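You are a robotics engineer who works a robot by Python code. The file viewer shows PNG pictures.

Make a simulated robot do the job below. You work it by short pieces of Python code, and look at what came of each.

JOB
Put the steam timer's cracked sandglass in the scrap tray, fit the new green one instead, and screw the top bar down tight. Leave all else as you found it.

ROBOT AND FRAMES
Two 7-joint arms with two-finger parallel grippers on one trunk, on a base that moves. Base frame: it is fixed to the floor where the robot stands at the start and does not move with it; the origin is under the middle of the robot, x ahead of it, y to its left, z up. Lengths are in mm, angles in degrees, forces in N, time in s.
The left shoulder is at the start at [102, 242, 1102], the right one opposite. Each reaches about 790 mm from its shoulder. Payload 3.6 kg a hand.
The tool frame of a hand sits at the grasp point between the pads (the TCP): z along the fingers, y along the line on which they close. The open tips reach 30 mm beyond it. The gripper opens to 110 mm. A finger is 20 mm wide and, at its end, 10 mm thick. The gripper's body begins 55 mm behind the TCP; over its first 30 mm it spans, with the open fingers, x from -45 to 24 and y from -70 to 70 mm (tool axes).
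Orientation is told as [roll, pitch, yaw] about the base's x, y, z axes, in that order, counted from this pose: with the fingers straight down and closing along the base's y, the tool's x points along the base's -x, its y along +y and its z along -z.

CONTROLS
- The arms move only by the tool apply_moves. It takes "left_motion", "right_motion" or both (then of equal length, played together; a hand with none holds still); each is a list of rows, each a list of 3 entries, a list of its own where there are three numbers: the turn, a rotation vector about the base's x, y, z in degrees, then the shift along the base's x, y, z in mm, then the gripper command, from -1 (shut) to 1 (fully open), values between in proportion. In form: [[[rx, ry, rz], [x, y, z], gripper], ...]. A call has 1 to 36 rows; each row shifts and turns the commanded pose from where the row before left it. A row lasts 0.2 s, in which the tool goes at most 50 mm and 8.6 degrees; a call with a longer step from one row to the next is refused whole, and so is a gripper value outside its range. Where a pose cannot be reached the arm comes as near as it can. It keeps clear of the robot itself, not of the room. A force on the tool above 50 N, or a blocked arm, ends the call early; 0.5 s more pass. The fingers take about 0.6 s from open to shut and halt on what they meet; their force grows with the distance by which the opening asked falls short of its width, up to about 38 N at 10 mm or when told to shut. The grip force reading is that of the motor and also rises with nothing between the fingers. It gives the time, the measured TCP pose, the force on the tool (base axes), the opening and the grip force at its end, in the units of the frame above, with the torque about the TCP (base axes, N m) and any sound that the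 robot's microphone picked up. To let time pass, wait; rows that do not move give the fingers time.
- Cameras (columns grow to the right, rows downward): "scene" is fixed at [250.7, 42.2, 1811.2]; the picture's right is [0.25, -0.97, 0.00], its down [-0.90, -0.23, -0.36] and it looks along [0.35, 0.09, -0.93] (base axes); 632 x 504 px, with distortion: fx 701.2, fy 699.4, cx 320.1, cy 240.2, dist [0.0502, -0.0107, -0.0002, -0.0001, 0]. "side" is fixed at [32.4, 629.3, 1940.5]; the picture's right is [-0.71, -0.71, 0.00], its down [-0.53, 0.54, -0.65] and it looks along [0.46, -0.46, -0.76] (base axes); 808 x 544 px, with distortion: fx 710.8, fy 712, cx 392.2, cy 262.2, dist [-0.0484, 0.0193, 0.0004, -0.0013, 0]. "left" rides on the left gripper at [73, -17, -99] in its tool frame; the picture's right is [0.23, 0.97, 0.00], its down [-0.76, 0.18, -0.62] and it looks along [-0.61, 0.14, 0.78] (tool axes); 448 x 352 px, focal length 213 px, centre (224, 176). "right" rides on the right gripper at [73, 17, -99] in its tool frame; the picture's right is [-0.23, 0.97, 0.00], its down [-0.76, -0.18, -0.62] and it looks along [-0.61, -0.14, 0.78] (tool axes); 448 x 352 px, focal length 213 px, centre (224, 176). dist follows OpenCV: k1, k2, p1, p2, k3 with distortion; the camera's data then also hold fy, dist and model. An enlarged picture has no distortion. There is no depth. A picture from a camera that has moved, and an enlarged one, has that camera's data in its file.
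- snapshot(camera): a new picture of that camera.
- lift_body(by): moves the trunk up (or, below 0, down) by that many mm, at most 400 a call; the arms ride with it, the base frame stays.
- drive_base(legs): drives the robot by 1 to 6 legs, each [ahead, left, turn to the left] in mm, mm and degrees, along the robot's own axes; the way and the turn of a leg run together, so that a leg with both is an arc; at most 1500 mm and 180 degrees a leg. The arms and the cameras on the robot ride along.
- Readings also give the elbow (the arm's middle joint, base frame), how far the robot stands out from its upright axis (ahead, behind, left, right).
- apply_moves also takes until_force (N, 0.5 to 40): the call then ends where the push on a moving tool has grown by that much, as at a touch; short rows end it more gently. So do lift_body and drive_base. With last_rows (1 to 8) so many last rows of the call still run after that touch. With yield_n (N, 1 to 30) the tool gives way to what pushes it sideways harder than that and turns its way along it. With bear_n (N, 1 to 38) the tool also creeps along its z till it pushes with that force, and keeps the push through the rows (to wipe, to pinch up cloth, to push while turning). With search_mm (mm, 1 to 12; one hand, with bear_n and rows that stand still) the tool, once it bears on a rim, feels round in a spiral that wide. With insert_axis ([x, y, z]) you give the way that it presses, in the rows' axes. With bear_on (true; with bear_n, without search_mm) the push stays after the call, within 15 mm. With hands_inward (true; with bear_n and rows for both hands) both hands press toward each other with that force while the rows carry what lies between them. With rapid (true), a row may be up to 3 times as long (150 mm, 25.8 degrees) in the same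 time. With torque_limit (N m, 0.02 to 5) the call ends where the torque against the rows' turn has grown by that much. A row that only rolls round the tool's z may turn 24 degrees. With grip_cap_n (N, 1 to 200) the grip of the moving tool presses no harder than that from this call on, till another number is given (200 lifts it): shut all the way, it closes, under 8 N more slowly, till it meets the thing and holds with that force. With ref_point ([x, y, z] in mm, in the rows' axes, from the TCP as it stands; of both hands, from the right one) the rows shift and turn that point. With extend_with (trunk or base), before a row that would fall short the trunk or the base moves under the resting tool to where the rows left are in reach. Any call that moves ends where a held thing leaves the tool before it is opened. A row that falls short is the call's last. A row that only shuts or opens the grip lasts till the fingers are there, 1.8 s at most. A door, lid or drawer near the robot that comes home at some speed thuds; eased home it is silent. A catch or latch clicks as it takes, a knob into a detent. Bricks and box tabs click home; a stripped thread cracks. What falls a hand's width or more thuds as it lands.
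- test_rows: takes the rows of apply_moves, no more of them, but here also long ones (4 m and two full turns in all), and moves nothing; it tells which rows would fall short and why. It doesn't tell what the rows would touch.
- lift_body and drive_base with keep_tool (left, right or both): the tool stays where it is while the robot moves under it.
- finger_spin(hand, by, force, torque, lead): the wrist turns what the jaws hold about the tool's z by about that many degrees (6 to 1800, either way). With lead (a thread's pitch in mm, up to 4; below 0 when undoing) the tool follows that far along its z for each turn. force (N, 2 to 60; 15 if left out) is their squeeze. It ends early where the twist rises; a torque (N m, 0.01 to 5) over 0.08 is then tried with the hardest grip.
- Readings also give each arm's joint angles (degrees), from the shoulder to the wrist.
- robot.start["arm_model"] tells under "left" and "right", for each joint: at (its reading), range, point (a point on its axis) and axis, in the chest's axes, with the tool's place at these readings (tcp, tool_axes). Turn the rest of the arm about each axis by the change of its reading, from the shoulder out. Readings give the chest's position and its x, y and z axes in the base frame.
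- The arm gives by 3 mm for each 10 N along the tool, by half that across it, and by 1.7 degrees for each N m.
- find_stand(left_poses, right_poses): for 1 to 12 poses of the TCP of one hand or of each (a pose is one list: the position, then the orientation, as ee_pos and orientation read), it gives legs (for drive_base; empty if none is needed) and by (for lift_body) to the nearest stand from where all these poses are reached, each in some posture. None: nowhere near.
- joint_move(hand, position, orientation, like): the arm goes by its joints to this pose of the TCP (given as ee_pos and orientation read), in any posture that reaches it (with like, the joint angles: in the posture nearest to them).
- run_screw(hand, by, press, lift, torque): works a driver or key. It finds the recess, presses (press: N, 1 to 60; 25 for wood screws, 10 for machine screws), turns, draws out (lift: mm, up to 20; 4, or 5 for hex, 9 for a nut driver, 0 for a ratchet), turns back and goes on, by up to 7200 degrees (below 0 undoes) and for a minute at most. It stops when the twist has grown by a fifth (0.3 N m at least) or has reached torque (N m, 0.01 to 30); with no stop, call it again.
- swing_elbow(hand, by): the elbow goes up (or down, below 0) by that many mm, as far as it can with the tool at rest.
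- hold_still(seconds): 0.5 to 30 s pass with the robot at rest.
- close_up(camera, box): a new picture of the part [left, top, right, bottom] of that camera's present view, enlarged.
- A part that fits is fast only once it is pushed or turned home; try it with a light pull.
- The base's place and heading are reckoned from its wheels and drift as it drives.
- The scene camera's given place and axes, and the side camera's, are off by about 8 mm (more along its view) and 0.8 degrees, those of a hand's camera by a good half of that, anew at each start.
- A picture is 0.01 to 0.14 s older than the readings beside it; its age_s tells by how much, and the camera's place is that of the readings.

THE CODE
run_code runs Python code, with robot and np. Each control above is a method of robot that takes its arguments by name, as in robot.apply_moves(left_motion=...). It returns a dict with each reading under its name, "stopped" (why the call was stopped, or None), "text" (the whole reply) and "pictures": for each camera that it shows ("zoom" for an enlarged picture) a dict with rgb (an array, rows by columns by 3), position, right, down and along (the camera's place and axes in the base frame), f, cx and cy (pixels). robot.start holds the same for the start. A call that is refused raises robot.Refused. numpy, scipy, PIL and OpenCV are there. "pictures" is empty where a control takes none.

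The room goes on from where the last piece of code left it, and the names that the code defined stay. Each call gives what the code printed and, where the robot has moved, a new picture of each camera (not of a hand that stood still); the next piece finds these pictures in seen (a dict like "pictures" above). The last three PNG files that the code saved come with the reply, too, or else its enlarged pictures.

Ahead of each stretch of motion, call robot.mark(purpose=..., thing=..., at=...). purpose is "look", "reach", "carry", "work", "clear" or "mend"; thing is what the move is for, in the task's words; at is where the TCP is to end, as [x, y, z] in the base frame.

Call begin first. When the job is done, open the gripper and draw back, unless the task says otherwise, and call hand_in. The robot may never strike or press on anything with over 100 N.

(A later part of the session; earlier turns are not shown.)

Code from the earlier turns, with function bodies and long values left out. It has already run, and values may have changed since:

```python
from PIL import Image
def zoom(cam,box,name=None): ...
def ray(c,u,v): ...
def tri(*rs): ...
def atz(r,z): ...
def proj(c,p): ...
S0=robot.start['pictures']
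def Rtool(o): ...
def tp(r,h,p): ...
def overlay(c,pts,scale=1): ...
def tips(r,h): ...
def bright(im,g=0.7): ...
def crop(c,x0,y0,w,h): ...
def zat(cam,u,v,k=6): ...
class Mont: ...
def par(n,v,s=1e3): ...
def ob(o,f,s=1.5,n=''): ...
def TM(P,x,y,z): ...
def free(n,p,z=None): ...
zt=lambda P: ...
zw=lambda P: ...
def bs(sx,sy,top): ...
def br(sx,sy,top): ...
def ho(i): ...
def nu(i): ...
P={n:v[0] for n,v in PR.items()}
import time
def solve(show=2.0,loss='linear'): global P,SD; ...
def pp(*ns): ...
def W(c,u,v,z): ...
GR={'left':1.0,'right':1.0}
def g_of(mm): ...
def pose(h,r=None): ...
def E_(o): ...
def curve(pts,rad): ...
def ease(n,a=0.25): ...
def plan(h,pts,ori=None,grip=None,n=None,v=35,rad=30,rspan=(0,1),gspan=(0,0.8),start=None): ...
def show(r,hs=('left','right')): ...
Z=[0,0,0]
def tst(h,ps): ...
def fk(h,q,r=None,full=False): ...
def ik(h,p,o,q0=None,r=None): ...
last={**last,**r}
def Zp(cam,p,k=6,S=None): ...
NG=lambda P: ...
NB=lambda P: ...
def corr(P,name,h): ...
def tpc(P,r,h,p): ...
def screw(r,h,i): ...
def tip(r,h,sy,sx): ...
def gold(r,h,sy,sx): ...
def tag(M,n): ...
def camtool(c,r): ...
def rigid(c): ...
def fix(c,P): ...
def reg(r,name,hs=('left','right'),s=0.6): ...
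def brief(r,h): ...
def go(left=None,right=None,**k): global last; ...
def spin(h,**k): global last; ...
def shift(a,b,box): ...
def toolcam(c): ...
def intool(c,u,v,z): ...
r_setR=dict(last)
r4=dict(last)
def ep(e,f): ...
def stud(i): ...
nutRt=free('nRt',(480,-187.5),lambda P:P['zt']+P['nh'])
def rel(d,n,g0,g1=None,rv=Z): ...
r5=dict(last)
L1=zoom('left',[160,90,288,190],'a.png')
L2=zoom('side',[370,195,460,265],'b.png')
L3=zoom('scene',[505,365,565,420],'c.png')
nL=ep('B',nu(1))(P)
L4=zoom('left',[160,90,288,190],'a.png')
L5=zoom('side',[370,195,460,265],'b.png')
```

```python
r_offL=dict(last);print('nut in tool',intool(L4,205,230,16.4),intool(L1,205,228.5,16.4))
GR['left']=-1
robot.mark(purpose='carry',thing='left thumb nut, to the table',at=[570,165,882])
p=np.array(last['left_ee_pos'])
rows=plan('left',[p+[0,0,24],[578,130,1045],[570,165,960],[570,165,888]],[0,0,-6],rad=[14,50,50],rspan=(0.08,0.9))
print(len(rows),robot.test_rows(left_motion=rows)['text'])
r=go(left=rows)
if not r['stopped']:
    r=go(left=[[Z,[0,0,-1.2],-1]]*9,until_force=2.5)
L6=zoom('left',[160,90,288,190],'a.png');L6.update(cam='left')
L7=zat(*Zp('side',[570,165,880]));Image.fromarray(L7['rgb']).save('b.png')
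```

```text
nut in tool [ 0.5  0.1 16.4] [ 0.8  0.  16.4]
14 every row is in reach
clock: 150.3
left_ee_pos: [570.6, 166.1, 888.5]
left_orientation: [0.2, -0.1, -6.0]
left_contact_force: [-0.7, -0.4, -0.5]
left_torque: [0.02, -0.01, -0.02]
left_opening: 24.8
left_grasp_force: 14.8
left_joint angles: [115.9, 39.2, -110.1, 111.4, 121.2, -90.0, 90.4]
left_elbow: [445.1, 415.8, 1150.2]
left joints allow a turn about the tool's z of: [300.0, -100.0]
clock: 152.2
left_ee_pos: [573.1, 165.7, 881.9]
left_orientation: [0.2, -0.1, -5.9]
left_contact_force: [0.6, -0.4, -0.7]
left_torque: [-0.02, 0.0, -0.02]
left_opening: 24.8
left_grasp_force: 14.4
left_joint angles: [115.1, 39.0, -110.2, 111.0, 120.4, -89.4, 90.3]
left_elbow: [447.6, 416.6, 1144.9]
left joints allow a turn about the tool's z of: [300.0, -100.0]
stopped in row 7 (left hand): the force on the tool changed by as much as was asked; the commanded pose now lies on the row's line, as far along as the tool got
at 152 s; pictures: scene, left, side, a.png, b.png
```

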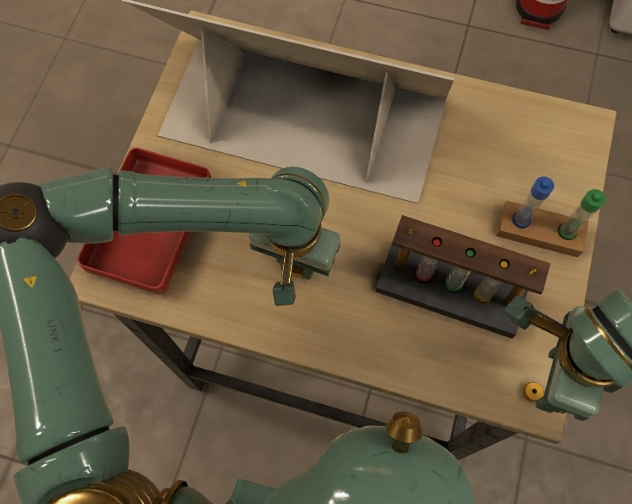

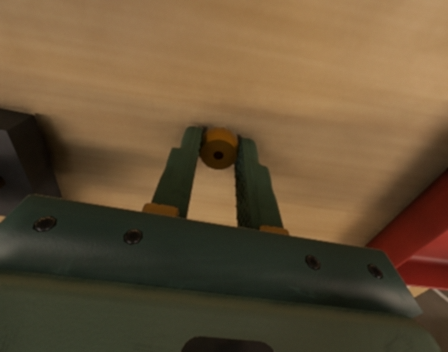

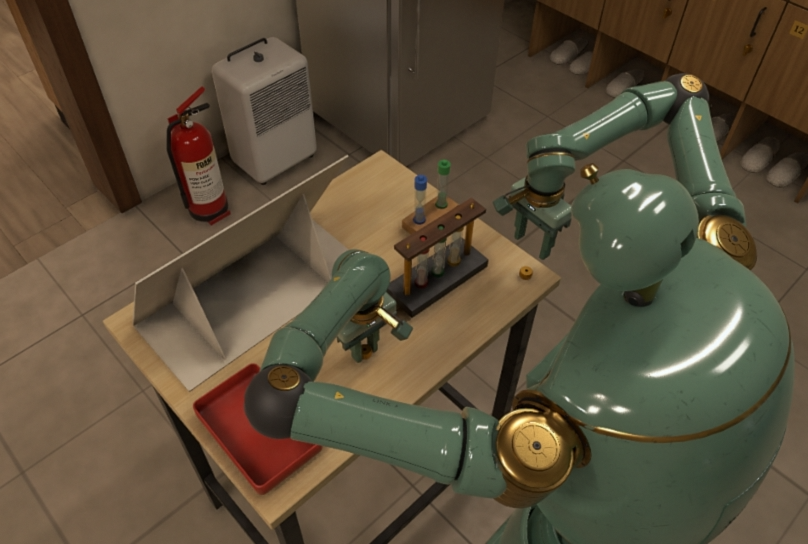

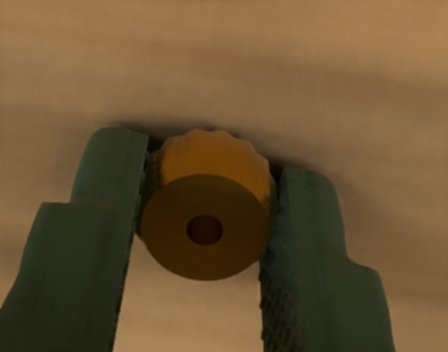

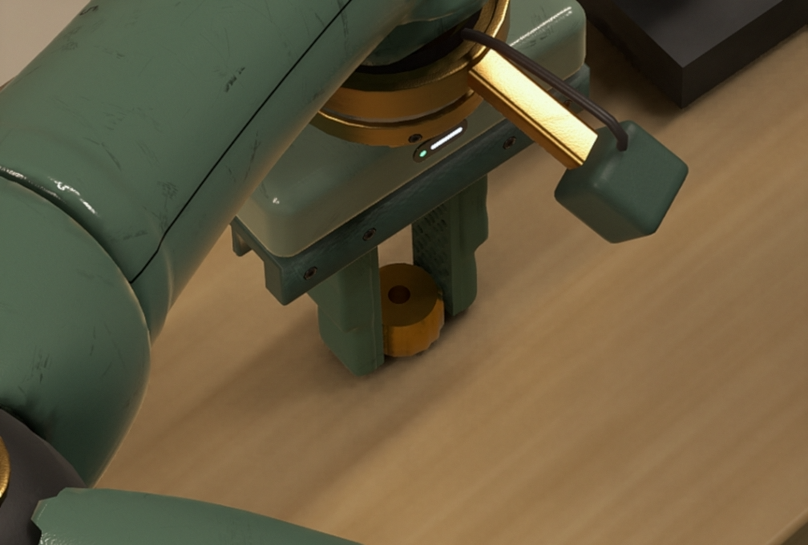

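```python
r_setL=dict(last);reg(r_setL,'setL',['left']);L6['rd']='setL'
robot.mark(purpose='clear',thing='left thumb nut',at=[560,163,966])
go(left=[[Z,Z,g_of(35)],[Z,Z,g_of(35)]]+[[Z,[x,y,d],g_of(35)] for x,y,d in((0,0,4),(0,0,12),(0,0,20),(-4,-1,24),(-5,-1,17),(-3,-1,7))])
robot.mark(purpose='reach',thing='top bar',at=[596.4,-55.4,1025.2])
rows=plan('right',[[488,-180,1066],[596.4,-55.4,1066],[596.4,-55.4,1026]],[0,0,-95.7],g_of(54),rad=[50,26])
print(len(rows),robot.test_rows(right_motion=rows)['text'])
go(right=rows)
r6=dict(last);reg(r6,'r6')
M7=Mont([Zp('right',ho(0)(P)),Zp('right',ho(1)(P)),Zp('right',ho(-1)(P)),Zp('right',stud(1)(P)),
         Zp('scene',stud(1)(P)),Zp('side',stud(1)(P)),Zp('scene',bs(-1,1,1)(P)),Zp('scene',bs(-1,-1,1)(P)),
         Zp('side',bs(-1,1,1)(P)),Zp('side',bs(-1,-1,1)(P)),Zp('side',screw(r6,'right',-1)(P)),Zp('left',[572,165.7,866])],'a.png');tag(M7,'r6')
N1=zat(*Zp('side',[596,-55,1020]));Image.fromarray(bright(N1['rgb'])).save('b.png')
N2=zoom('right',[160,90,288,190],'c.png');N2.update(cam='right',rd='r6')
```

```text
clock: 154.5
left_ee_pos: [558.5, 163.6, 966.2]
left_orientation: [0.2, -0.1, -5.9]
left_contact_force: [0.8, -0.8, -0.2]
left_torque: [0.01, 0.0, -0.01]
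left_opening: 34.7
left_grasp_force: 0.0
left_joint angles: [126.6, 39.8, -108.2, 113.3, 134.6, -96.9, 92.9]
left_elbow: [434.3, 419.6, 1192.5]
left joints allow a turn about the tool's z of: [310.0, -110.0]
10 every row is in reach
clock: 156.9
right_ee_pos: [597.2, -55.2, 1026.2]
right_orientation: [0.0, 0.0, -95.8]
right_contact_force: [0.1, 0.9, 0.5]
right_torque: [0.0, -0.04, 0.01]
right_opening: 54.9
right_grasp_force: 0.1
right_joint angles: [125.0, 19.3, -97.9, 91.5, -104.1, 108.2, -48.2]
right_elbow: [473.9, -317.4, 1210.5]
right joints allow a turn about the tool's z of: [250.0, -120.0]
at 157 s; pictures: scene, right, left, side, a.png, b.png, c.png
```

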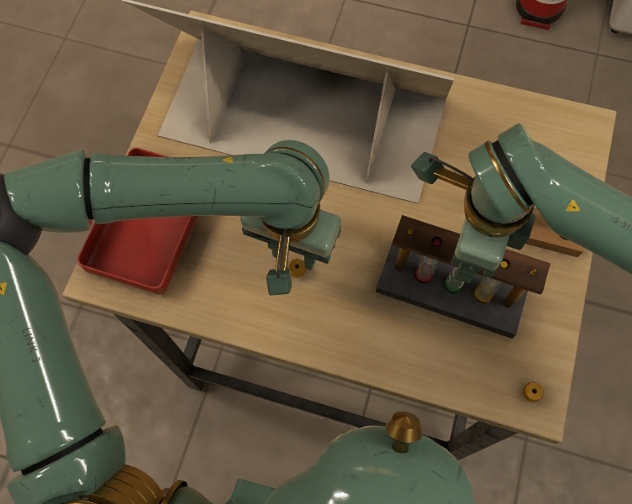

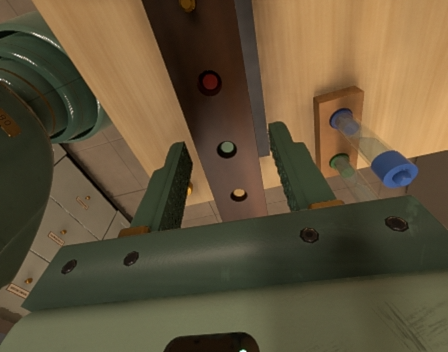

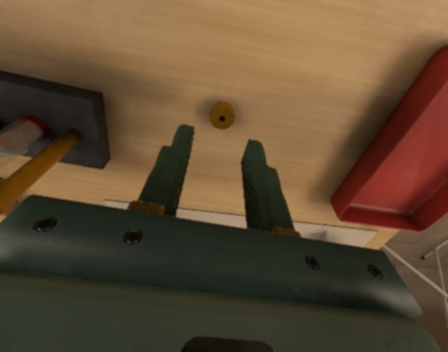

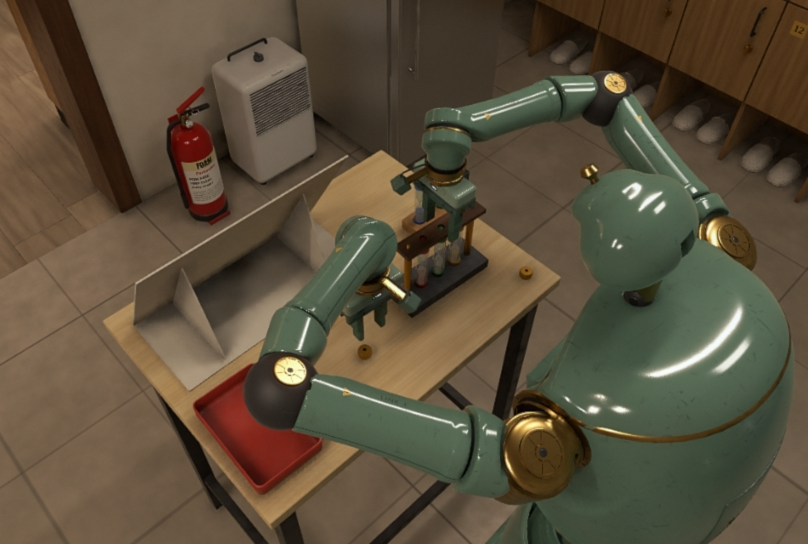

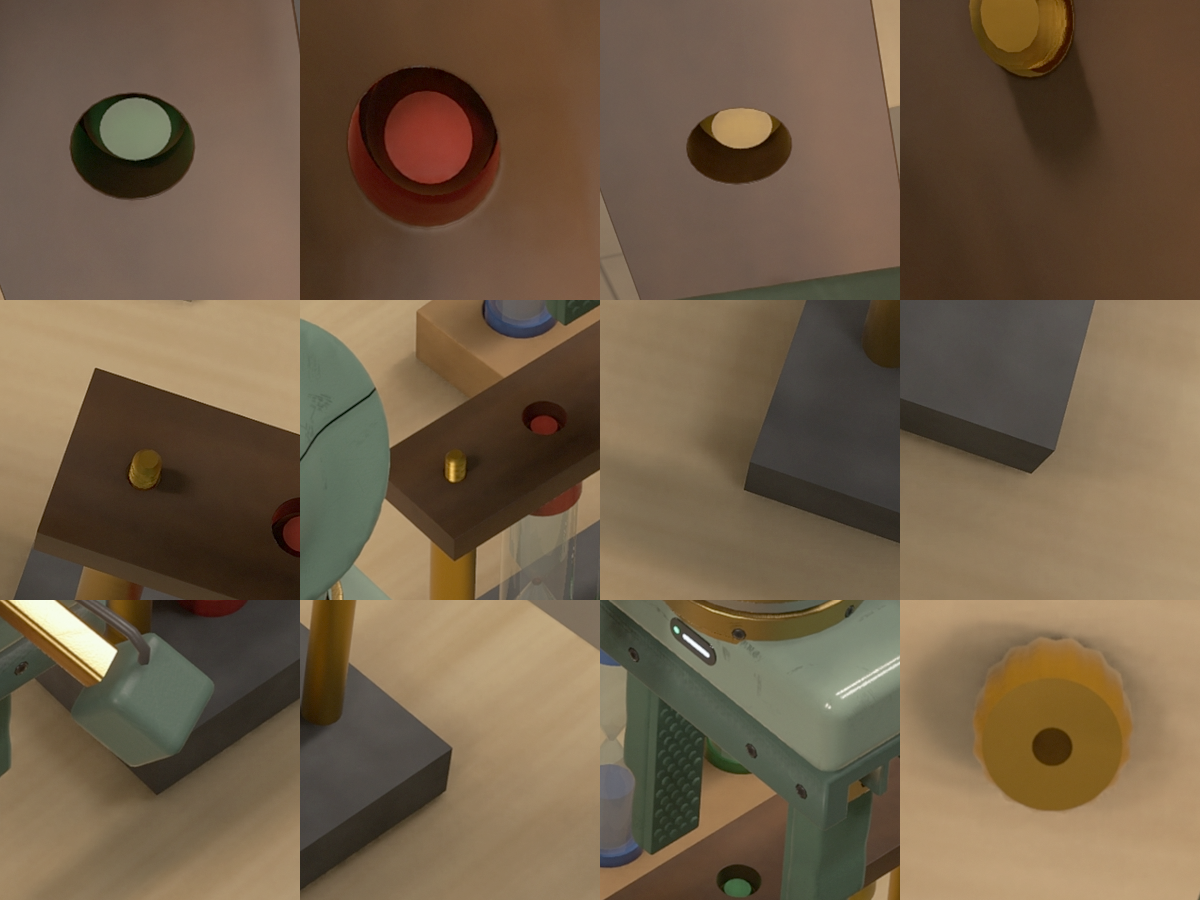

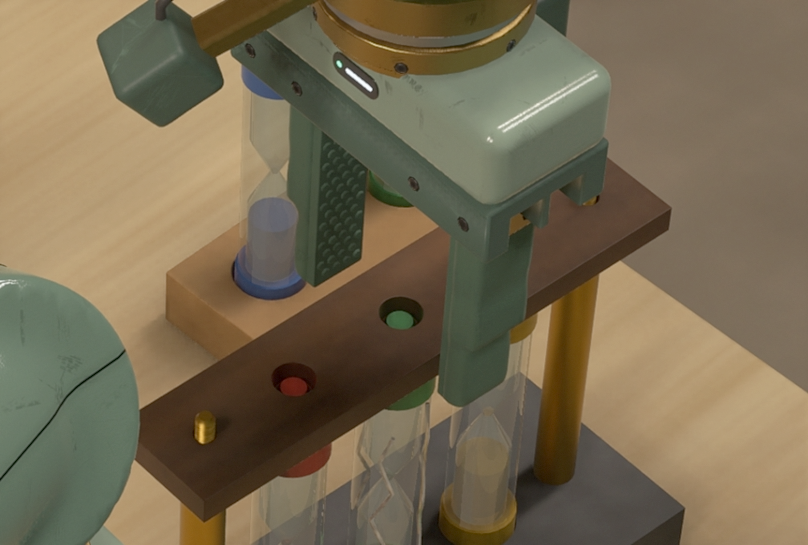

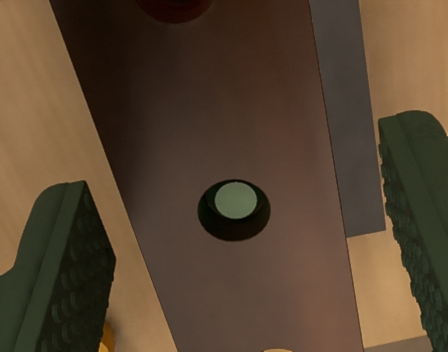

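```python
for p,f in [((132.5,146),ho(0)),((424,147),ho(1)),((739,145.5),ho(-1)),((1010,19),stud(1)),((147,461),stud(1)),((96,368),br(1,1,1)),((455.5,456),stud(1)),((544.5,418),ho(1)),((750,462),bs(-1,1,1)),((744,490),bs(-1,1,0)),((1055,450),bs(-1,-1,1)),((1032,473),bs(-1,-1,0)),((158,794),bs(-1,1,0)),((452,748),bs(-1,-1,1)),((446,790),bs(-1,-1,0))]: ob(M7(*p),ep('C',f),1.5,'M7%s'%(p,))
for p,i in [((249,48),2),((297,88),1),((414,184),-1),((462,224),-2)]: ob((N1,*p),screw(r6,'right',i),1.5,'N1')
ob((N1,316,287),tip(r6,'right',1,1),1.5,'N1t');ob((N1,401.5,314),ep('C',ho(0)),1.5,'N1h');ob((N1,671,209),ep('C',br(-1,-1,1)),1.5,'N1b')
ob((N2,385,230.5),ep('C',bs(1,-1,1)),1.5,'N2')
nutLt=free('nLt',(572,166),lambda P:P['zt']+P['nh'])
ob((L6,205,230.5),nutLt,1.2,'L6');ob(M7(1052,747),nutLt,1.5,'M7nut');ob((L7,399,294),nutLt,1.5,'L7')
for p,i in [((310,274),2),((369,234),1),((509,142),-1)]: ob((L7,*p),screw(r_setL,'left',i),1.5,'L7s')
t=time.time();solve();print(time.time()-t);pp('zt','rz','nh','sh','tz','txC','tyC','tyawC','nLtx','nLty','rt')
print('hand',tpc(P,r6,'right',Z),tpc(P,r6,'right',[0,0,26]),[round(float(P[f'_r6right{k}{i}']),2) for k in 'tr' for i in range(3)])
print('setL',tpc(P,r_setL,'left',Z))
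zb=tpc(P,r6,'right',Z)[2]-P['rz']
print('holes in tool',[intool(*M7(*p),zb) for p in((424,147),(132.5,146),(739,145.5))])
print('edges',[intool(N2,*p,zb) for p in((50,0),(177,351),(309,0),(363,351))])
```

```text
rms 0.4678610410768092 2
   right base(1, -1, 0) [-1.   3.8]
3.594233274459839
zt=851.30±1.05, rz=1002.74±1.00, nh=15.99±0.20, sh=7.48±0.43, tz=29.76±0.93, txC=596.45±0.24, tyC=-54.93±0.26, tyawC=-5.42±0.09, nLtx=570.80±0.42, nLty=166.13±0.37, rt=9.63±0.19
hand [ 597.2  -55.1 1026.4] [ 597.2  -55.1 1000.4] [0.02, 0.08, 0.15, 0.05, -0.0, 0.02]
setL [572.5 165.9 881.8]
holes in tool [array([43.4, -1. , 23.6]), array([ 0.2, -0.9, 23.6]), array([-42.8,  -0.8,  23.6])]
edges [array([ 44.5, -20.9,  23.6]), array([-32.2, -20.9,  23.6]), array([35.4, 18.9, 23.6]), array([-41.2,  19. ,  23.6])]
at 157 s; pictures: none, as the robot has not moved
```

```python
go(right=[[Z,[-0.85,0.15,-1.3],g_of(48)],[Z,Z,-1],[Z,Z,-1],[Z,Z,-1]],grip_cap_n=18)
r7=dict(last);reg(r7,'r7',['right'])
N3=zat(*Zp('side',[596,-55,1020]));N4=zoom('right',[160,90,288,190]);N4.update(cam='right',rd='r7');N4f=dict(robot.snapshot(camera='right')['pictures']['right'],cam='right')
N5=zoom('scene',[380,200,560,340]);N5['cam']='scene'
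if np.linalg.norm(last['right_contact_force'])<6:
    robot.mark(purpose='carry',thing='top bar, to the table',at=[482,-50,883])
    go(right=[[Z,[0,0,d],-1] for d in(2,3,4,5,5,5,4)],until_force=5)
N6=zat(*Zp('side',[596,-55,1020]));Image.fromarray(bright(N6['rgb'])).save('b.png')
N7=zoom('right',[160,90,288,190],'c.png');N7.update(cam='right')
print(shift(N4,N7,(195,215,275,250)))
```

```text
clock: 158.7
right_ee_pos: [594.7, -56.2, 1024.6]
right_orientation: [-0.1, 0.0, -95.7]
right_contact_force: [0.6, 0.3, -0.8]
right_mean force: [0.36, -0.02, 0.04]
right_torque: [0.02, 0.02, 0.01]
right_opening: 39.5
right_grasp_force: 18.6
right_joint angles: [124.8, 19.5, -97.9, 92.0, -104.1, 108.0, -48.1]
right_elbow: [477.1, -318.7, 1211.8]
right joints allow a turn about the tool's z of: [250.0, -120.0]
clock: 160.5
right_ee_pos: [596.2, -56.0, 1052.4]
right_orientation: [-0.1, 0.0, -95.7]
right_contact_force: [1.1, 0.0, -0.7]
right_torque: [0.02, -0.04, -0.03]
right_opening: 39.5
right_grasp_force: 18.9
right_joint angles: [128.0, 18.8, -97.5, 89.5, -102.6, 111.0, -51.0]
right_elbow: [470.3, -316.3, 1227.9]
right joints allow a turn about the tool's z of: [250.0, -120.0]
(-0.32, -0.59, 0.943)
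at 161 s; pictures: scene, right, side, b.png, c.png
```

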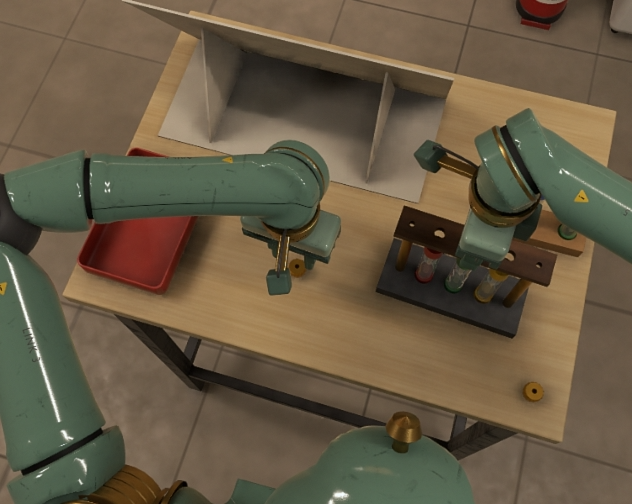

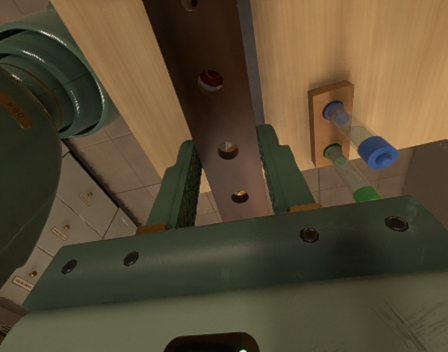

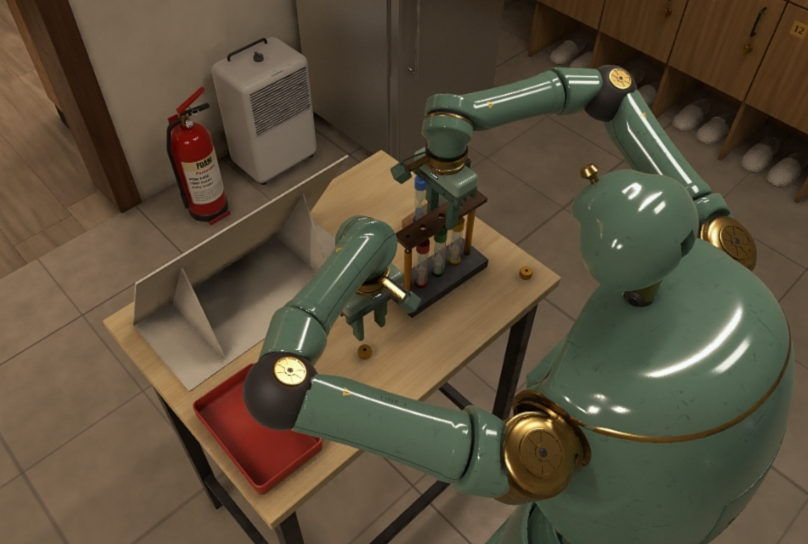

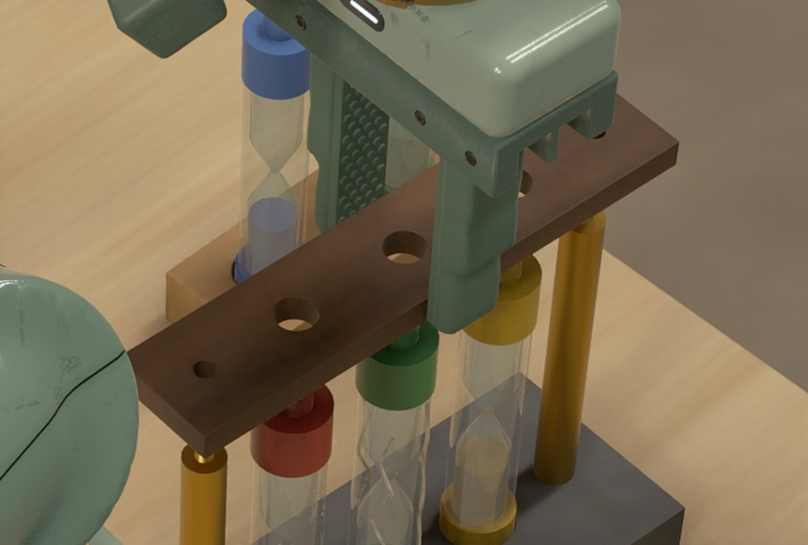

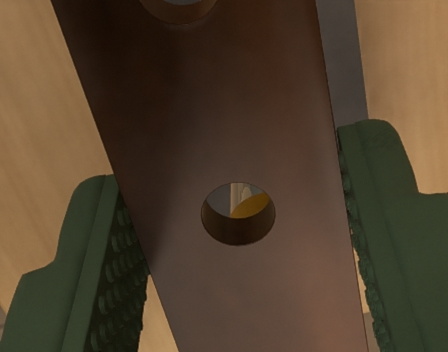

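```python
r8=dict(last)
rows=plan('right',[[484,-46,1056],[484,-46,887]],None,rad=65)
print(len(rows),robot.test_rows(right_motion=rows)['text'])
r=go(right=rows)
if not r['stopped']:
    r=go(right=[[Z,[0,0,-1.2],-1]]*8,until_force=2.5)
r_setB=dict(last)
N8=zoom('right',[160,90,288,190],'c.png');N8.update(cam='right')
print(shift(N7,N8,(195,215,275,250)))
N9=zoom('side',[370,190,540,330],'b.png');N9['cam']='side'
N10=zoom('scene',[380,200,560,340],'a.png');N10['cam']='scene'
print('rib',tri(ray(fix(S0['scene'],P),209,143),ray(fix(S0['side'],P),224,357)),tri(ray(fix(S0['scene'],P),202,28),ray(fix(S0['side'],P),181,268)),tri(ray(fix(S0['scene'],P),202,40),ray(fix(S0['side'],P),174,299)))
```

```text
10 every row is in reach
clock: 162.9
right_ee_pos: [483.6, -46.1, 886.7]
right_orientation: [0.1, 0.0, -95.8]
right_contact_force: [-0.1, -0.5, -0.5]
right_torque: [0.02, -0.02, -0.01]
right_opening: 39.5
right_grasp_force: 18.4
right_joint angles: [110.2, 21.5, -101.9, 119.6, -117.2, 94.1, -15.1]
right_elbow: [489.6, -330.6, 1132.0]
right joints allow a turn about the tool's z of: [220.0, -160.0]
clock: 164.9
right_ee_pos: [482.5, -46.4, 881.0]
right_orientation: [0.1, 0.0, -95.8]
right_contact_force: [-1.4, 0.4, -1.3]
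right_torque: [0.01, 0.0, -0.01]
right_opening: 39.5
right_grasp_force: 18.8
right_joint angles: [109.7, 21.5, -102.3, 119.8, -117.8, 93.7, -14.6]
right_elbow: [494.8, -332.0, 1129.8]
right joints allow a turn about the tool's z of: [220.0, -160.0]
stopped in row 7 (right hand): the force on the tool changed by as much as was asked; the commanded pose now lies on the row's line, as far along as the tool got
(0.26, -0.22, 0.94)
rib (array([737.9, 353.5, 860.9]), [2.4978791531894657, 2.497879153189549]) (array([ 801.1,  351.6, 1055.2]), [0.8906216170032206, 0.8906216170031427]) (array([829. , 374.4, 976.4]), [6.213520696277205, 6.213520696277044])
at 165 s; pictures: scene, right, side, c.png, b.png, a.png
```

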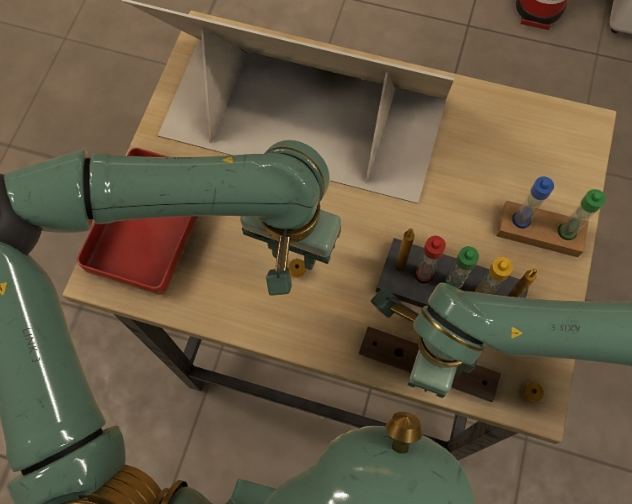

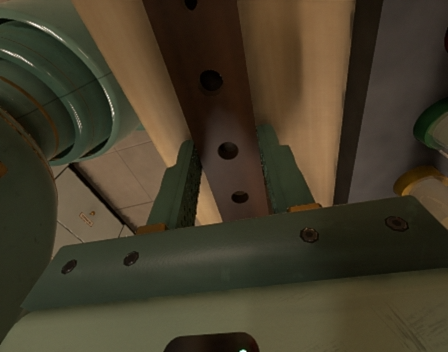

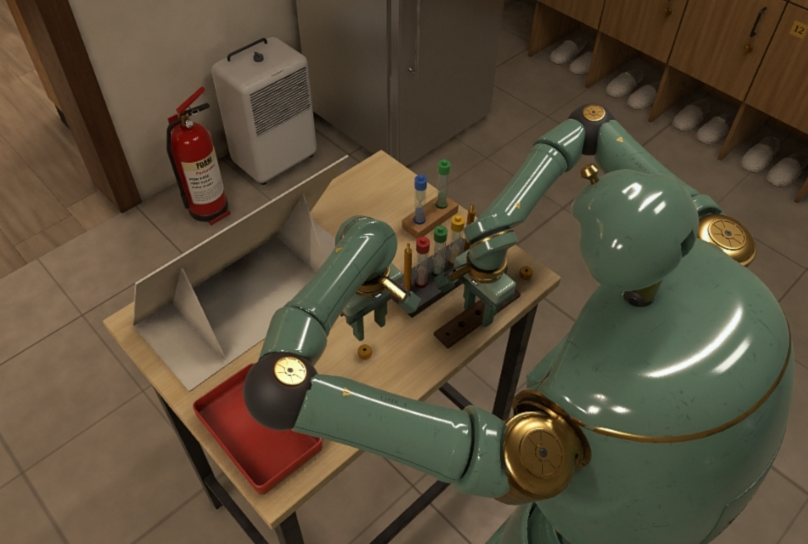

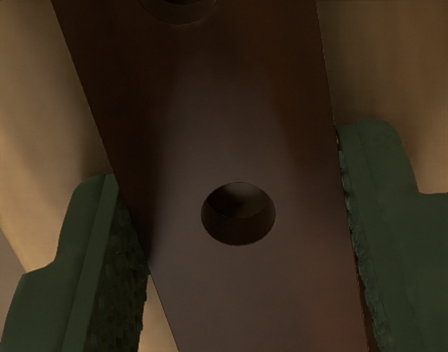

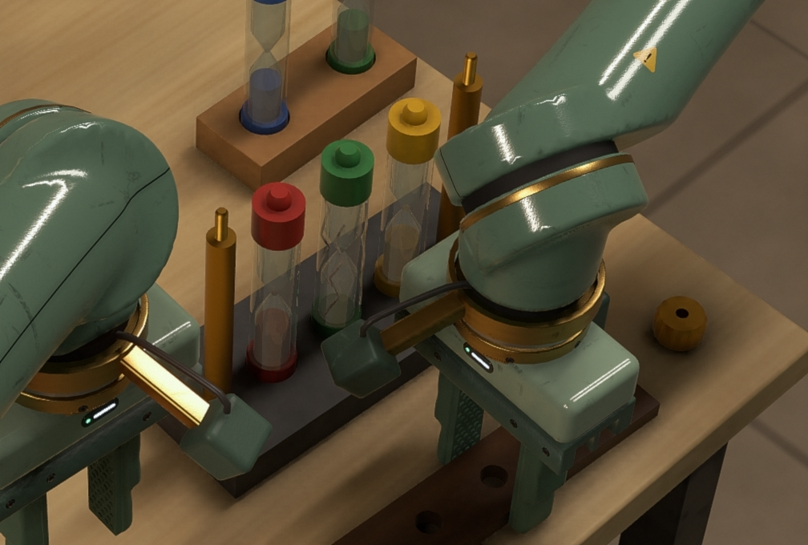

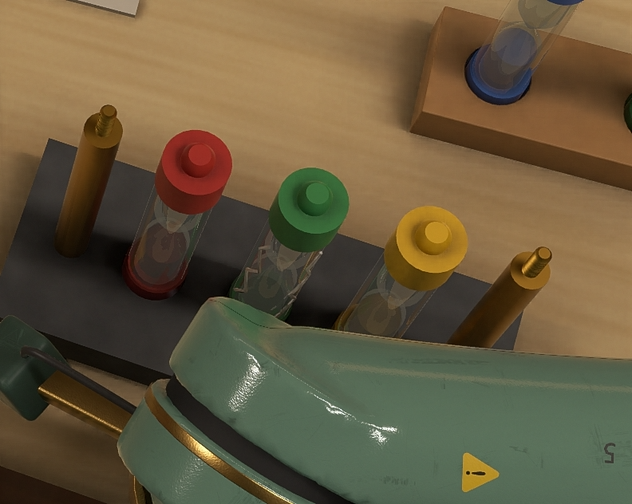

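```python
for n,a,b in [('R',(198,156),(278.5,191)),('G',(316.5,194),(347,147.5)),('Y',(436,234),(414.5,104.5)),('sL',(108.5,111),(221.5,212)),('sR',(543,254),(471.5,56))]:
    print(n,tri(ray(fix(N10,P),*a),ray(fix(N9,P),*b)))
robot.mark(purpose='clear',thing='top bar',at=[483,-46,900])
go(right=[[Z,Z,g_of(52)],[Z,Z,g_of(52)]])
N11=zoom('right',[160,90,288,190]);N11.update(cam='right');print('bar after release',shift(N8,N11,(195,215,275,250)))
robot.mark(purpose='reach',thing='new green sandglass',at=[717.5,-198.2,1001])
rows=plan('right',[[483,-46.3,1075],[717.5,-198.2,1072],[717.5,-198.2,1040]],[0,0,-95.6],g_of(42),rad=[60,25],gspan=(0.5,0.9))
print(len(rows),robot.test_rows(right_motion=rows)['text'])
go(right=rows)
oC=[0,-72,-5.4];zt_=Rtool(oC)[:,2];gC=np.array([596.4,-54.9,982.0]);tC=gC-23*zt_
robot.mark(purpose='reach',thing='cracked sandglass',at=tC.tolist())
rows=plan('left',[[508,90,1000],tC-68*zt_,tC-34*zt_],oC,g_of(33),rad=[50,28],rspan=(0,0.85))
tr=robot.test_rows(left_motion=rows)['text'];print(len(rows),tr)
tst('left',[[*(tC-34*zt_),*oC],[*tC,*oC],[*(tC+[0,0,28]),*oC],[*(tC+[-50,5,28]),*oC],[560,200,1020,0,-30,-3],[637,394,940,0,18,-2],[637,394,887,0,18,-2]])
if 'every row' in tr: go(left=rows)
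r9=dict(last);reg(r9,'r9')
O1=zoom('left',[130,50,310,200],'a.png');O1.update(cam='left',rd='r9')
O2=zoom('scene',[390,220,520,330],'b.png');O2['cam']='scene'
O3=zoom('right',[160,80,288,180],'c.png');O3.update(cam='right',rd='r9')
```

```text
R (array([ 600. ,  -11.4, 1000. ]), [0.43678045873363097, 0.4367804587336215])
G (array([596.6, -54.4, 999.3]), [0.5046108854591307, 0.5046108854591617])
Y (array([592.3, -97.2, 999.9]), [0.750634375377694, 0.7506343753777079])
sL (array([ 604.2,   22.9, 1009.6]), [0.13813205237301643, 0.13813205237300577])
sR (array([ 589. , -132.2, 1010.4]), [0.03612161804076166, 0.03612161804063525])
clock: 165.6
right_ee_pos: [483.4, -45.3, 880.5]
right_orientation: [0.1, 0.0, -95.8]
right_contact_force: [-0.1, -1.2, 0.9]
right_mean force: [0.1, 0.06, -0.01]
right_torque: [-0.02, 0.03, -0.02]
right_opening: 51.2
right_grasp_force: 0.1
right_joint angles: [109.6, 21.3, -102.3, 119.6, -117.8, 93.6, -14.7]
right_elbow: [491.4, -327.9, 1128.8]
right joints allow a turn about the tool's z of: [220.0, -160.0]
bar after release (0.63, 2.66, 0.998)
17 every row is in reach
clock: 169.4
right_ee_pos: [717.5, -198.3, 1040.0]
right_orientation: [0.0, -0.1, -95.7]
right_contact_force: [0.3, 0.5, -0.1]
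right_torque: [0.01, -0.04, -0.05]
right_opening: 41.8
right_grasp_force: 0.0
right_joint angles: [126.3, 24.0, -108.8, 62.7, -104.0, 112.4, -85.6]
right_elbow: [466.9, -343.9, 1207.2]
right joints allow a turn about the tool's z of: [280.0, -80.0]
13 left hand would fall short: row 9, 10 (row 9: joint 7 at its end (1 is at the shoulder); short by 7.0 mm and 2.0 degrees; another posture of the arm reaches the last pose; with extend_with the robot looks for a place from which the rows are in reach)
left [[np.float64(542.4303654527522), np.float64(-49.79836749671021), np.float64(999.6139686793721), 0, -72, -5.4], [np.float64(574.6227790423386), np.float64(-52.84144653376026), np.float64(989.1073908706238), 0, -72, -5.4], [np.float64(574.6227790423386), np.float64(-52.84144653376026), np.float64(1017.1073908706238), 0, -72, -5.4], [np.float64(524.6227790423386), np.float64(-47.84144653376026), np.float64(1017.1073908706238), 0, -72, -5.4], [560, 200, 1020, 0, -30, -3], [637, 394, 940, 0, 18, -2], [637, 394, 887, 0, 18, -2]] 
    left hand would fall short: row 4, 5 (row 4: joint 6, 7 at its end (1 is at the shoulder); short by 17.0 mm and 0.0 degrees; another posture of the arm reaches the last pose; with extend_with the robot looks for a place from which the rows are in reach)
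at 169 s; pictures: scene, right, side, a.png, b.png, c.png
```

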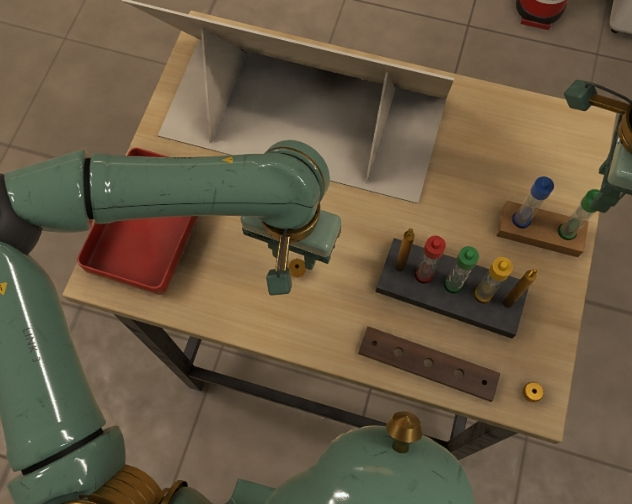

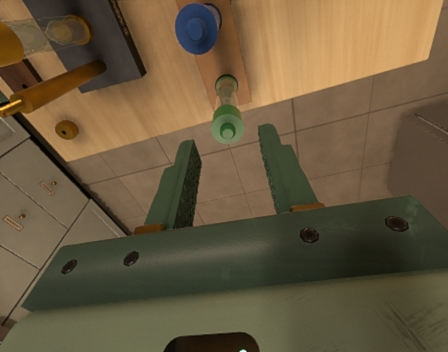

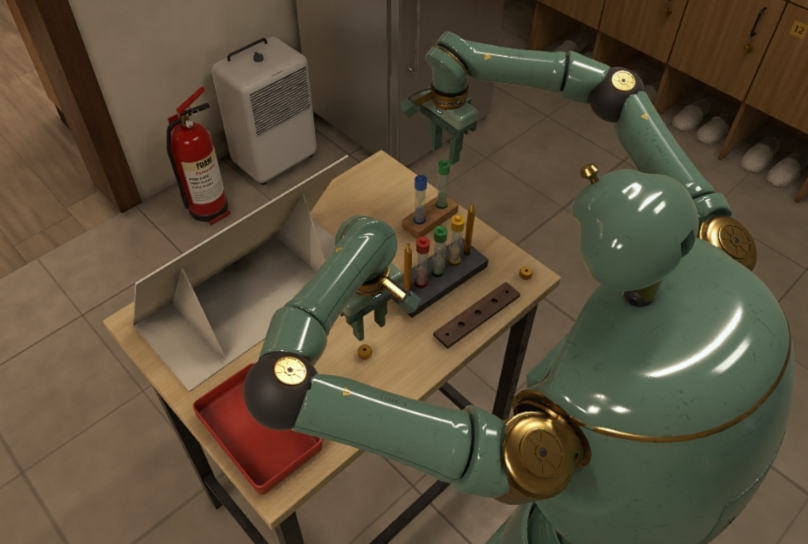

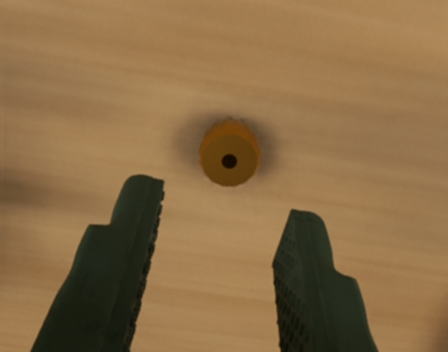

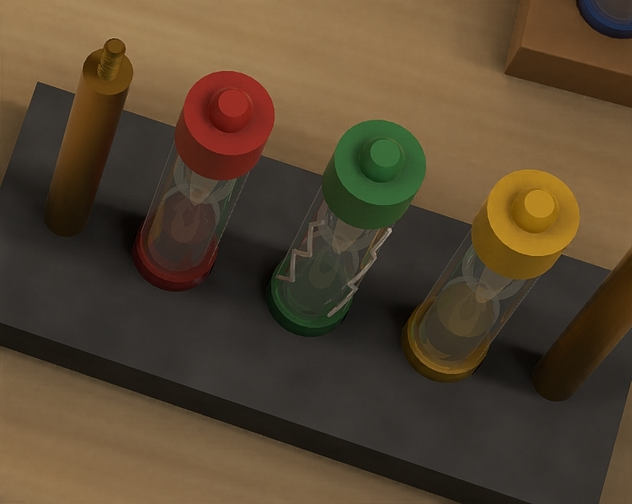

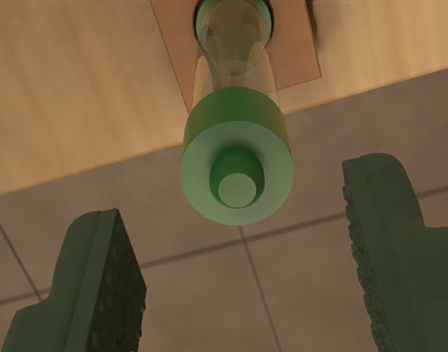

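```python
def seq(h,segs):
    s=pose(h);out=[]
    for pts,o,k in segs:
        R_=plan(h,pts,o,start=s,**k);out.append(R_);s=(np.array(pts[-1],float),s[1] if o is None else E_(o))
    return out
def merge(rows,k):
    return [[np.sum([r[0] for r in rows[i:i+k]],0).tolist(),np.sum([r[1] for r in rows[i:i+k]],0).tolist(),0] for i in range(0,len(rows),k)]
for lean in (72,66,60,55):
    oC=[0,-lean,-5.4];zt_=Rtool(oC)[:,2];gC=np.array([596.5,-54.7,982.0]);tC=gC-23*zt_
    oT=[0,90-lean,-2];tT=np.array([635,393,866])-23*Rtool(oT)[:,2]
    sg=seq('left',[([[535,90,1000],tC-50*zt_,tC-34*zt_],oC,dict(rad=[50,15],rspan=(0.05,0.95))),([tC],None,dict(n=2)),([tC+[0,0,28]],None,dict(n=2)),
       ([tC+[-42,4,30],[545,100,1025],tT+[-10,-60,110],tT+[0,0,60],tT],oT,dict(rad=[15,50,50,30],rspan=(0.2,0.85)))])
    rows=sum([merge(s_,2) for s_ in sg],[])
    print(lean,[len(s_) for s_ in sg],robot.test_rows(left_motion=rows)['text'])
    q,e=ik('left',tC,oC);print('  ',q,e,fk('left',q,full=True)[2][3])
    q,e=ik('left',tC+[-42,4,30],oC,q);print('  ',q,e)
```

```text
72 [13, 2, 2, 21] left hand would fall short: row 6, 11 (row 6: joint 7 at its end (1 is at the shoulder); short by 21.0 mm and 6.0 degrees; another posture of the arm reaches the last pose; with extend_with the robot looks for a place from which the rows are in reach)
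   [ 117.6   -1.3 -110.5  120.8   75.  -128.2  167.7] 0.024746486612420366 [ 496.   207.2 1168.8]
   [  97.6    2.1  -91.4  128.1   88.5 -164.   172. ] 6.291901441471326
66 [11, 2, 2, 21] every row is in reach
   [ 120.3   -0.1 -108.5  120.1   77.9 -120.3  161.7] 0.022091706495194662 [ 492.9  213.4 1184. ]
   [ 129.    -2.6 -105.9  126.7   90.4 -124.6  170.8] 0.005565382497328601
60 [11, 2, 2, 21] left hand would fall short: row 16, 17 (row 16: joint 5 at its end (1 is at the shoulder); short by 21.0 mm and 6.0 degrees; another posture of the arm reaches the last pose; with extend_with the robot looks for a place from which the rows are in reach)
   [ 122.4    1.2 -106.6  118.8   81.3 -113.1  155.5] 0.01983764326345787 [ 489.9  220.3 1195.9]
   [ 130.6   -0.6 -103.8  125.2   92.2 -116.6  163.2] 0.004230728860961165
55 [10, 2, 2, 21] left hand would fall short: row 15, 16, 17, 18 (row 15: joint 5 at its end (1 is at the shoulder); short by 49.0 mm and 12.0 degrees; another posture of the arm reaches the last pose; with extend_with the robot looks for a place from which the rows are in reach)
   [ 123.9    2.2 -105.3  117.2   84.7 -107.6  150.1] 0.018096040365431557 [ 487.4  225.5 1204.6]
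   [ 131.8    0.9 -102.5  123.5   94.6 -110.6  157.1] 0.003474129597251563
at 169 s; pictures: scene, side
```

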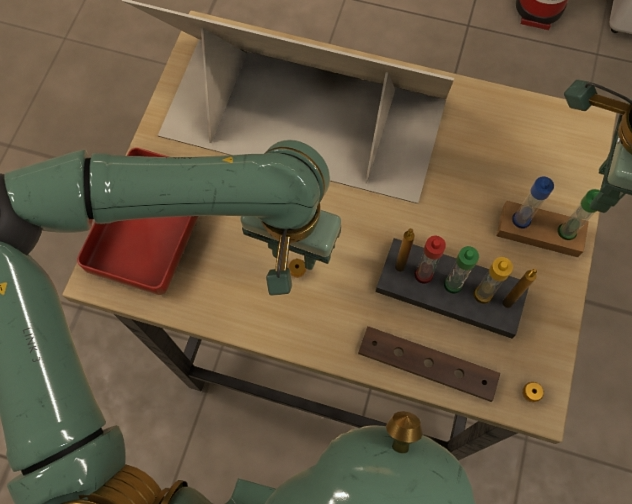

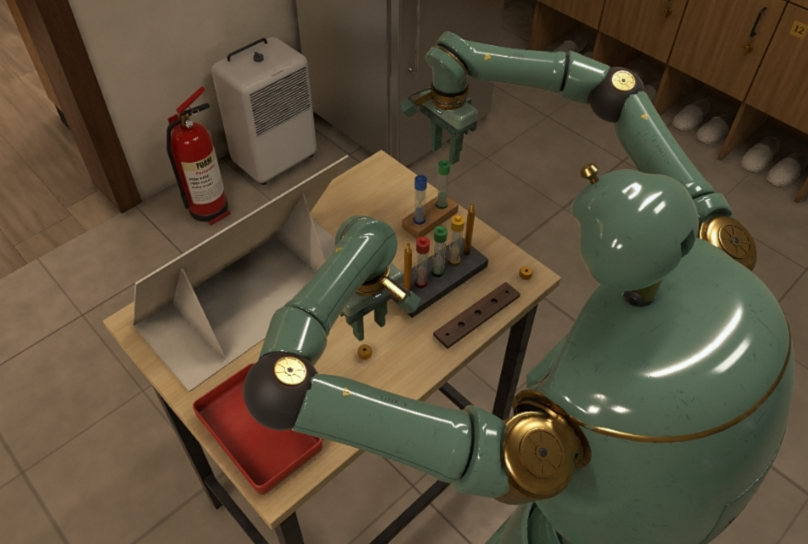

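```python
lean=66
oC=[0,-lean,-10];zt_=Rtool(oC)[:,2];gC=np.array([596.5,-54.6,982.0]);tC=gC-23*zt_
oT=[0,90-lean,-2];tT=np.array([635,393,866])-23*Rtool(oT)[:,2]
sg=seq('left',[([[535,90,1000],tC-50*zt_,tC-34*zt_],oC,dict(grip=g_of(32),rad=[50,15],rspan=(0.05,0.95))),([tC],None,dict(n=2)),([tC+[0,0,28]],None,dict(n=2)),
   ([tC+[-42,4,30],[545,100,1025],tT+[-10,-60,110],tT+[0,0,60],tT],oT,dict(rad=[15,50,50,30],rspan=(0.2,0.85)))])
t1=robot.test_rows(left_motion=sg[0]+sum([merge(s_,2) for s_ in sg[1:]],[]))['text'];print(t1)
if 'every row' in t1:
    robot.mark(purpose='reach',thing='cracked sandglass',at=tC.tolist())
    go(left=sg[0])
    r10=dict(last);reg(r10,'r10',['left'])
    O1=zoom('left',[130,50,310,200],'a.png');O1.update(cam='left',rd='r10')
    O4=zoom('scene',[400,225,530,335],'b.png');O4['cam']='scene'
    O5=zat(*Zp('side',[580,-55,990]));Image.fromarray(bright(O5['rgb'])).save('c.png')
```

```text
every row is in reach
clock: 172.0
left_ee_pos: [545.4, -46.2, 1005.5]
left_orientation: [0.2, -65.8, -10.1]
left_contact_force: [0.3, 0.1, 0.0]
left_torque: [0.04, 0.04, 0.02]
left_opening: 31.7
left_grasp_force: 0.0
left_joint angles: [135.7, -3.2, -114.4, 127.7, 78.8, -107.4, 166.5]
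left_elbow: [460.8, 197.2, 1257.2]
left joints allow a turn about the tool's z of: [350.0, -10.0]
at 172 s; pictures: scene, left, side, a.png, b.png, c.png
```

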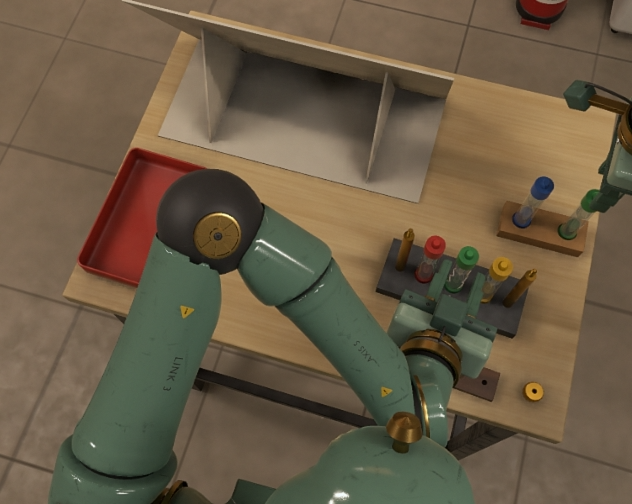

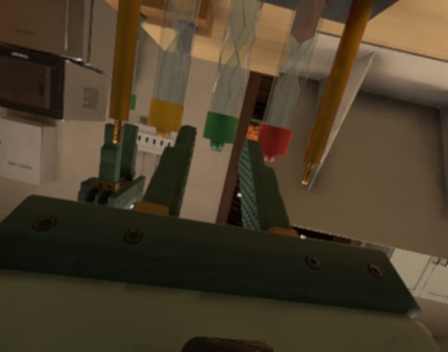

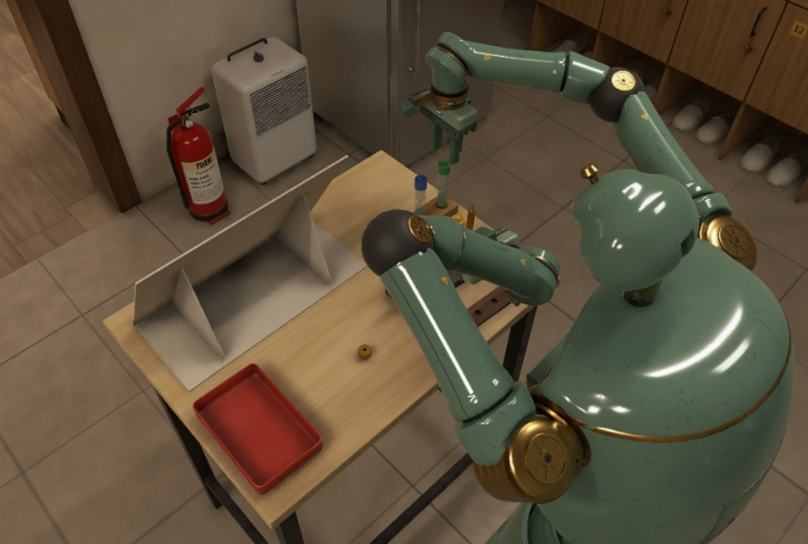

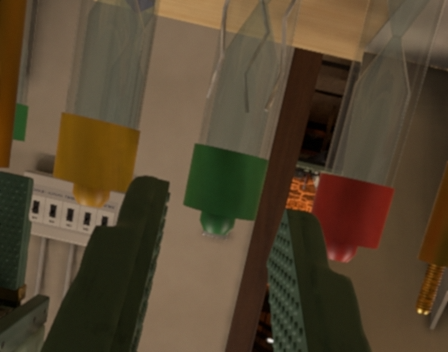

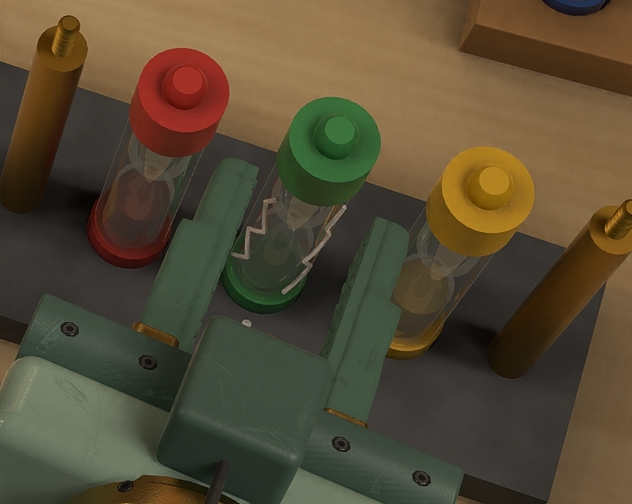

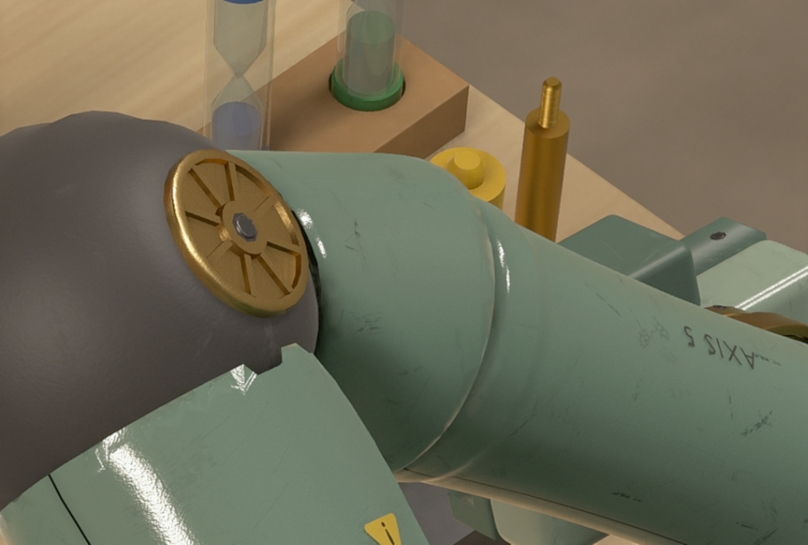

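```python
print(intool(O1,224.75,182,57),intool(O1,230.5,151,57-4),intool(O1,219,213,53))
def bscrew(r,h,i): return lambda P:tpc(P,r,h,[-P['sx'],np.sign(i)*P['sy%d'%abs(i)],P['sz']])
for p,i in [((69,329),2),((148,362),1),((341,444),-1),((421.5,478.5),-2)]: ob((O4,*p),bscrew(r10,'left',i),1.5,'O4')
pG2=free('pG2',(596.6,-54.4),lambda P:P['pz']);pR2=free('pR2',(600,-11.4),lambda P:P['pz']);pY2=free('pY2',(592,-97),lambda P:P['pz'])
for c,p,f in [(O4,(339,131),pG2),(O4,(186.5,80),pR2),(O4,(494,181.5),pY2),(O4,(69,23),ep('C',stud(1))),(N9,(347,147.5),pG2),(N9,(278.5,191),pR2),(N9,(414.5,104.5),pY2),(N9,(471.5,56),ep('C',stud(-1))),(N10,(543,254),ep('C',stud(-1))),(O1,(215.5,234),pG2),(O1,(91,206),pY2),(O1,(339,261),pR2),(O1,(422.5,314),ep('C',stud(1))),(O3,(237,190.5),NG),(O3,(321,77),free('HBR',(740,-226),lambda P:P['zt']+P['hh']))]: ob((c,*p),f,1.5,'O%s'%(p,))
solve();print('cap target',tpc(P,r10,'left',[0,0,57]),pG2(P),NG(P),'right axis',tpc(P,r9,'right',[0,0,45]))
c=fix(O1,P)
for p in((230.5,151),(219,213)):
    o,d=ray(c,*p);print('cap end',o+d*(596.5-o[0])/d[0])
T1=zoom('side',[180,355,335,500],'a.png');T1['cam']='side'
T2=zoom('scene',[60,135,230,300],'b.png');T2['cam']='scene'
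```

```text
[-0.   0.5 57. ] [12.6 -0.5 53. ] [-9.7  0.8 53. ]
rms 0.47090228840927695 3
   right base(1, -1, 0) [-1.   3.8]
cap target [596.9 -55.7 981.7] [596.4 -54.5 999.1] [ 717.4 -198.   994.6] right axis [ 717.5 -198.4  995. ]
cap end [596.5 -55.5 971.5]
cap end [596.5 -54.9 992. ]
at 172 s; pictures: a.png, b.png
```

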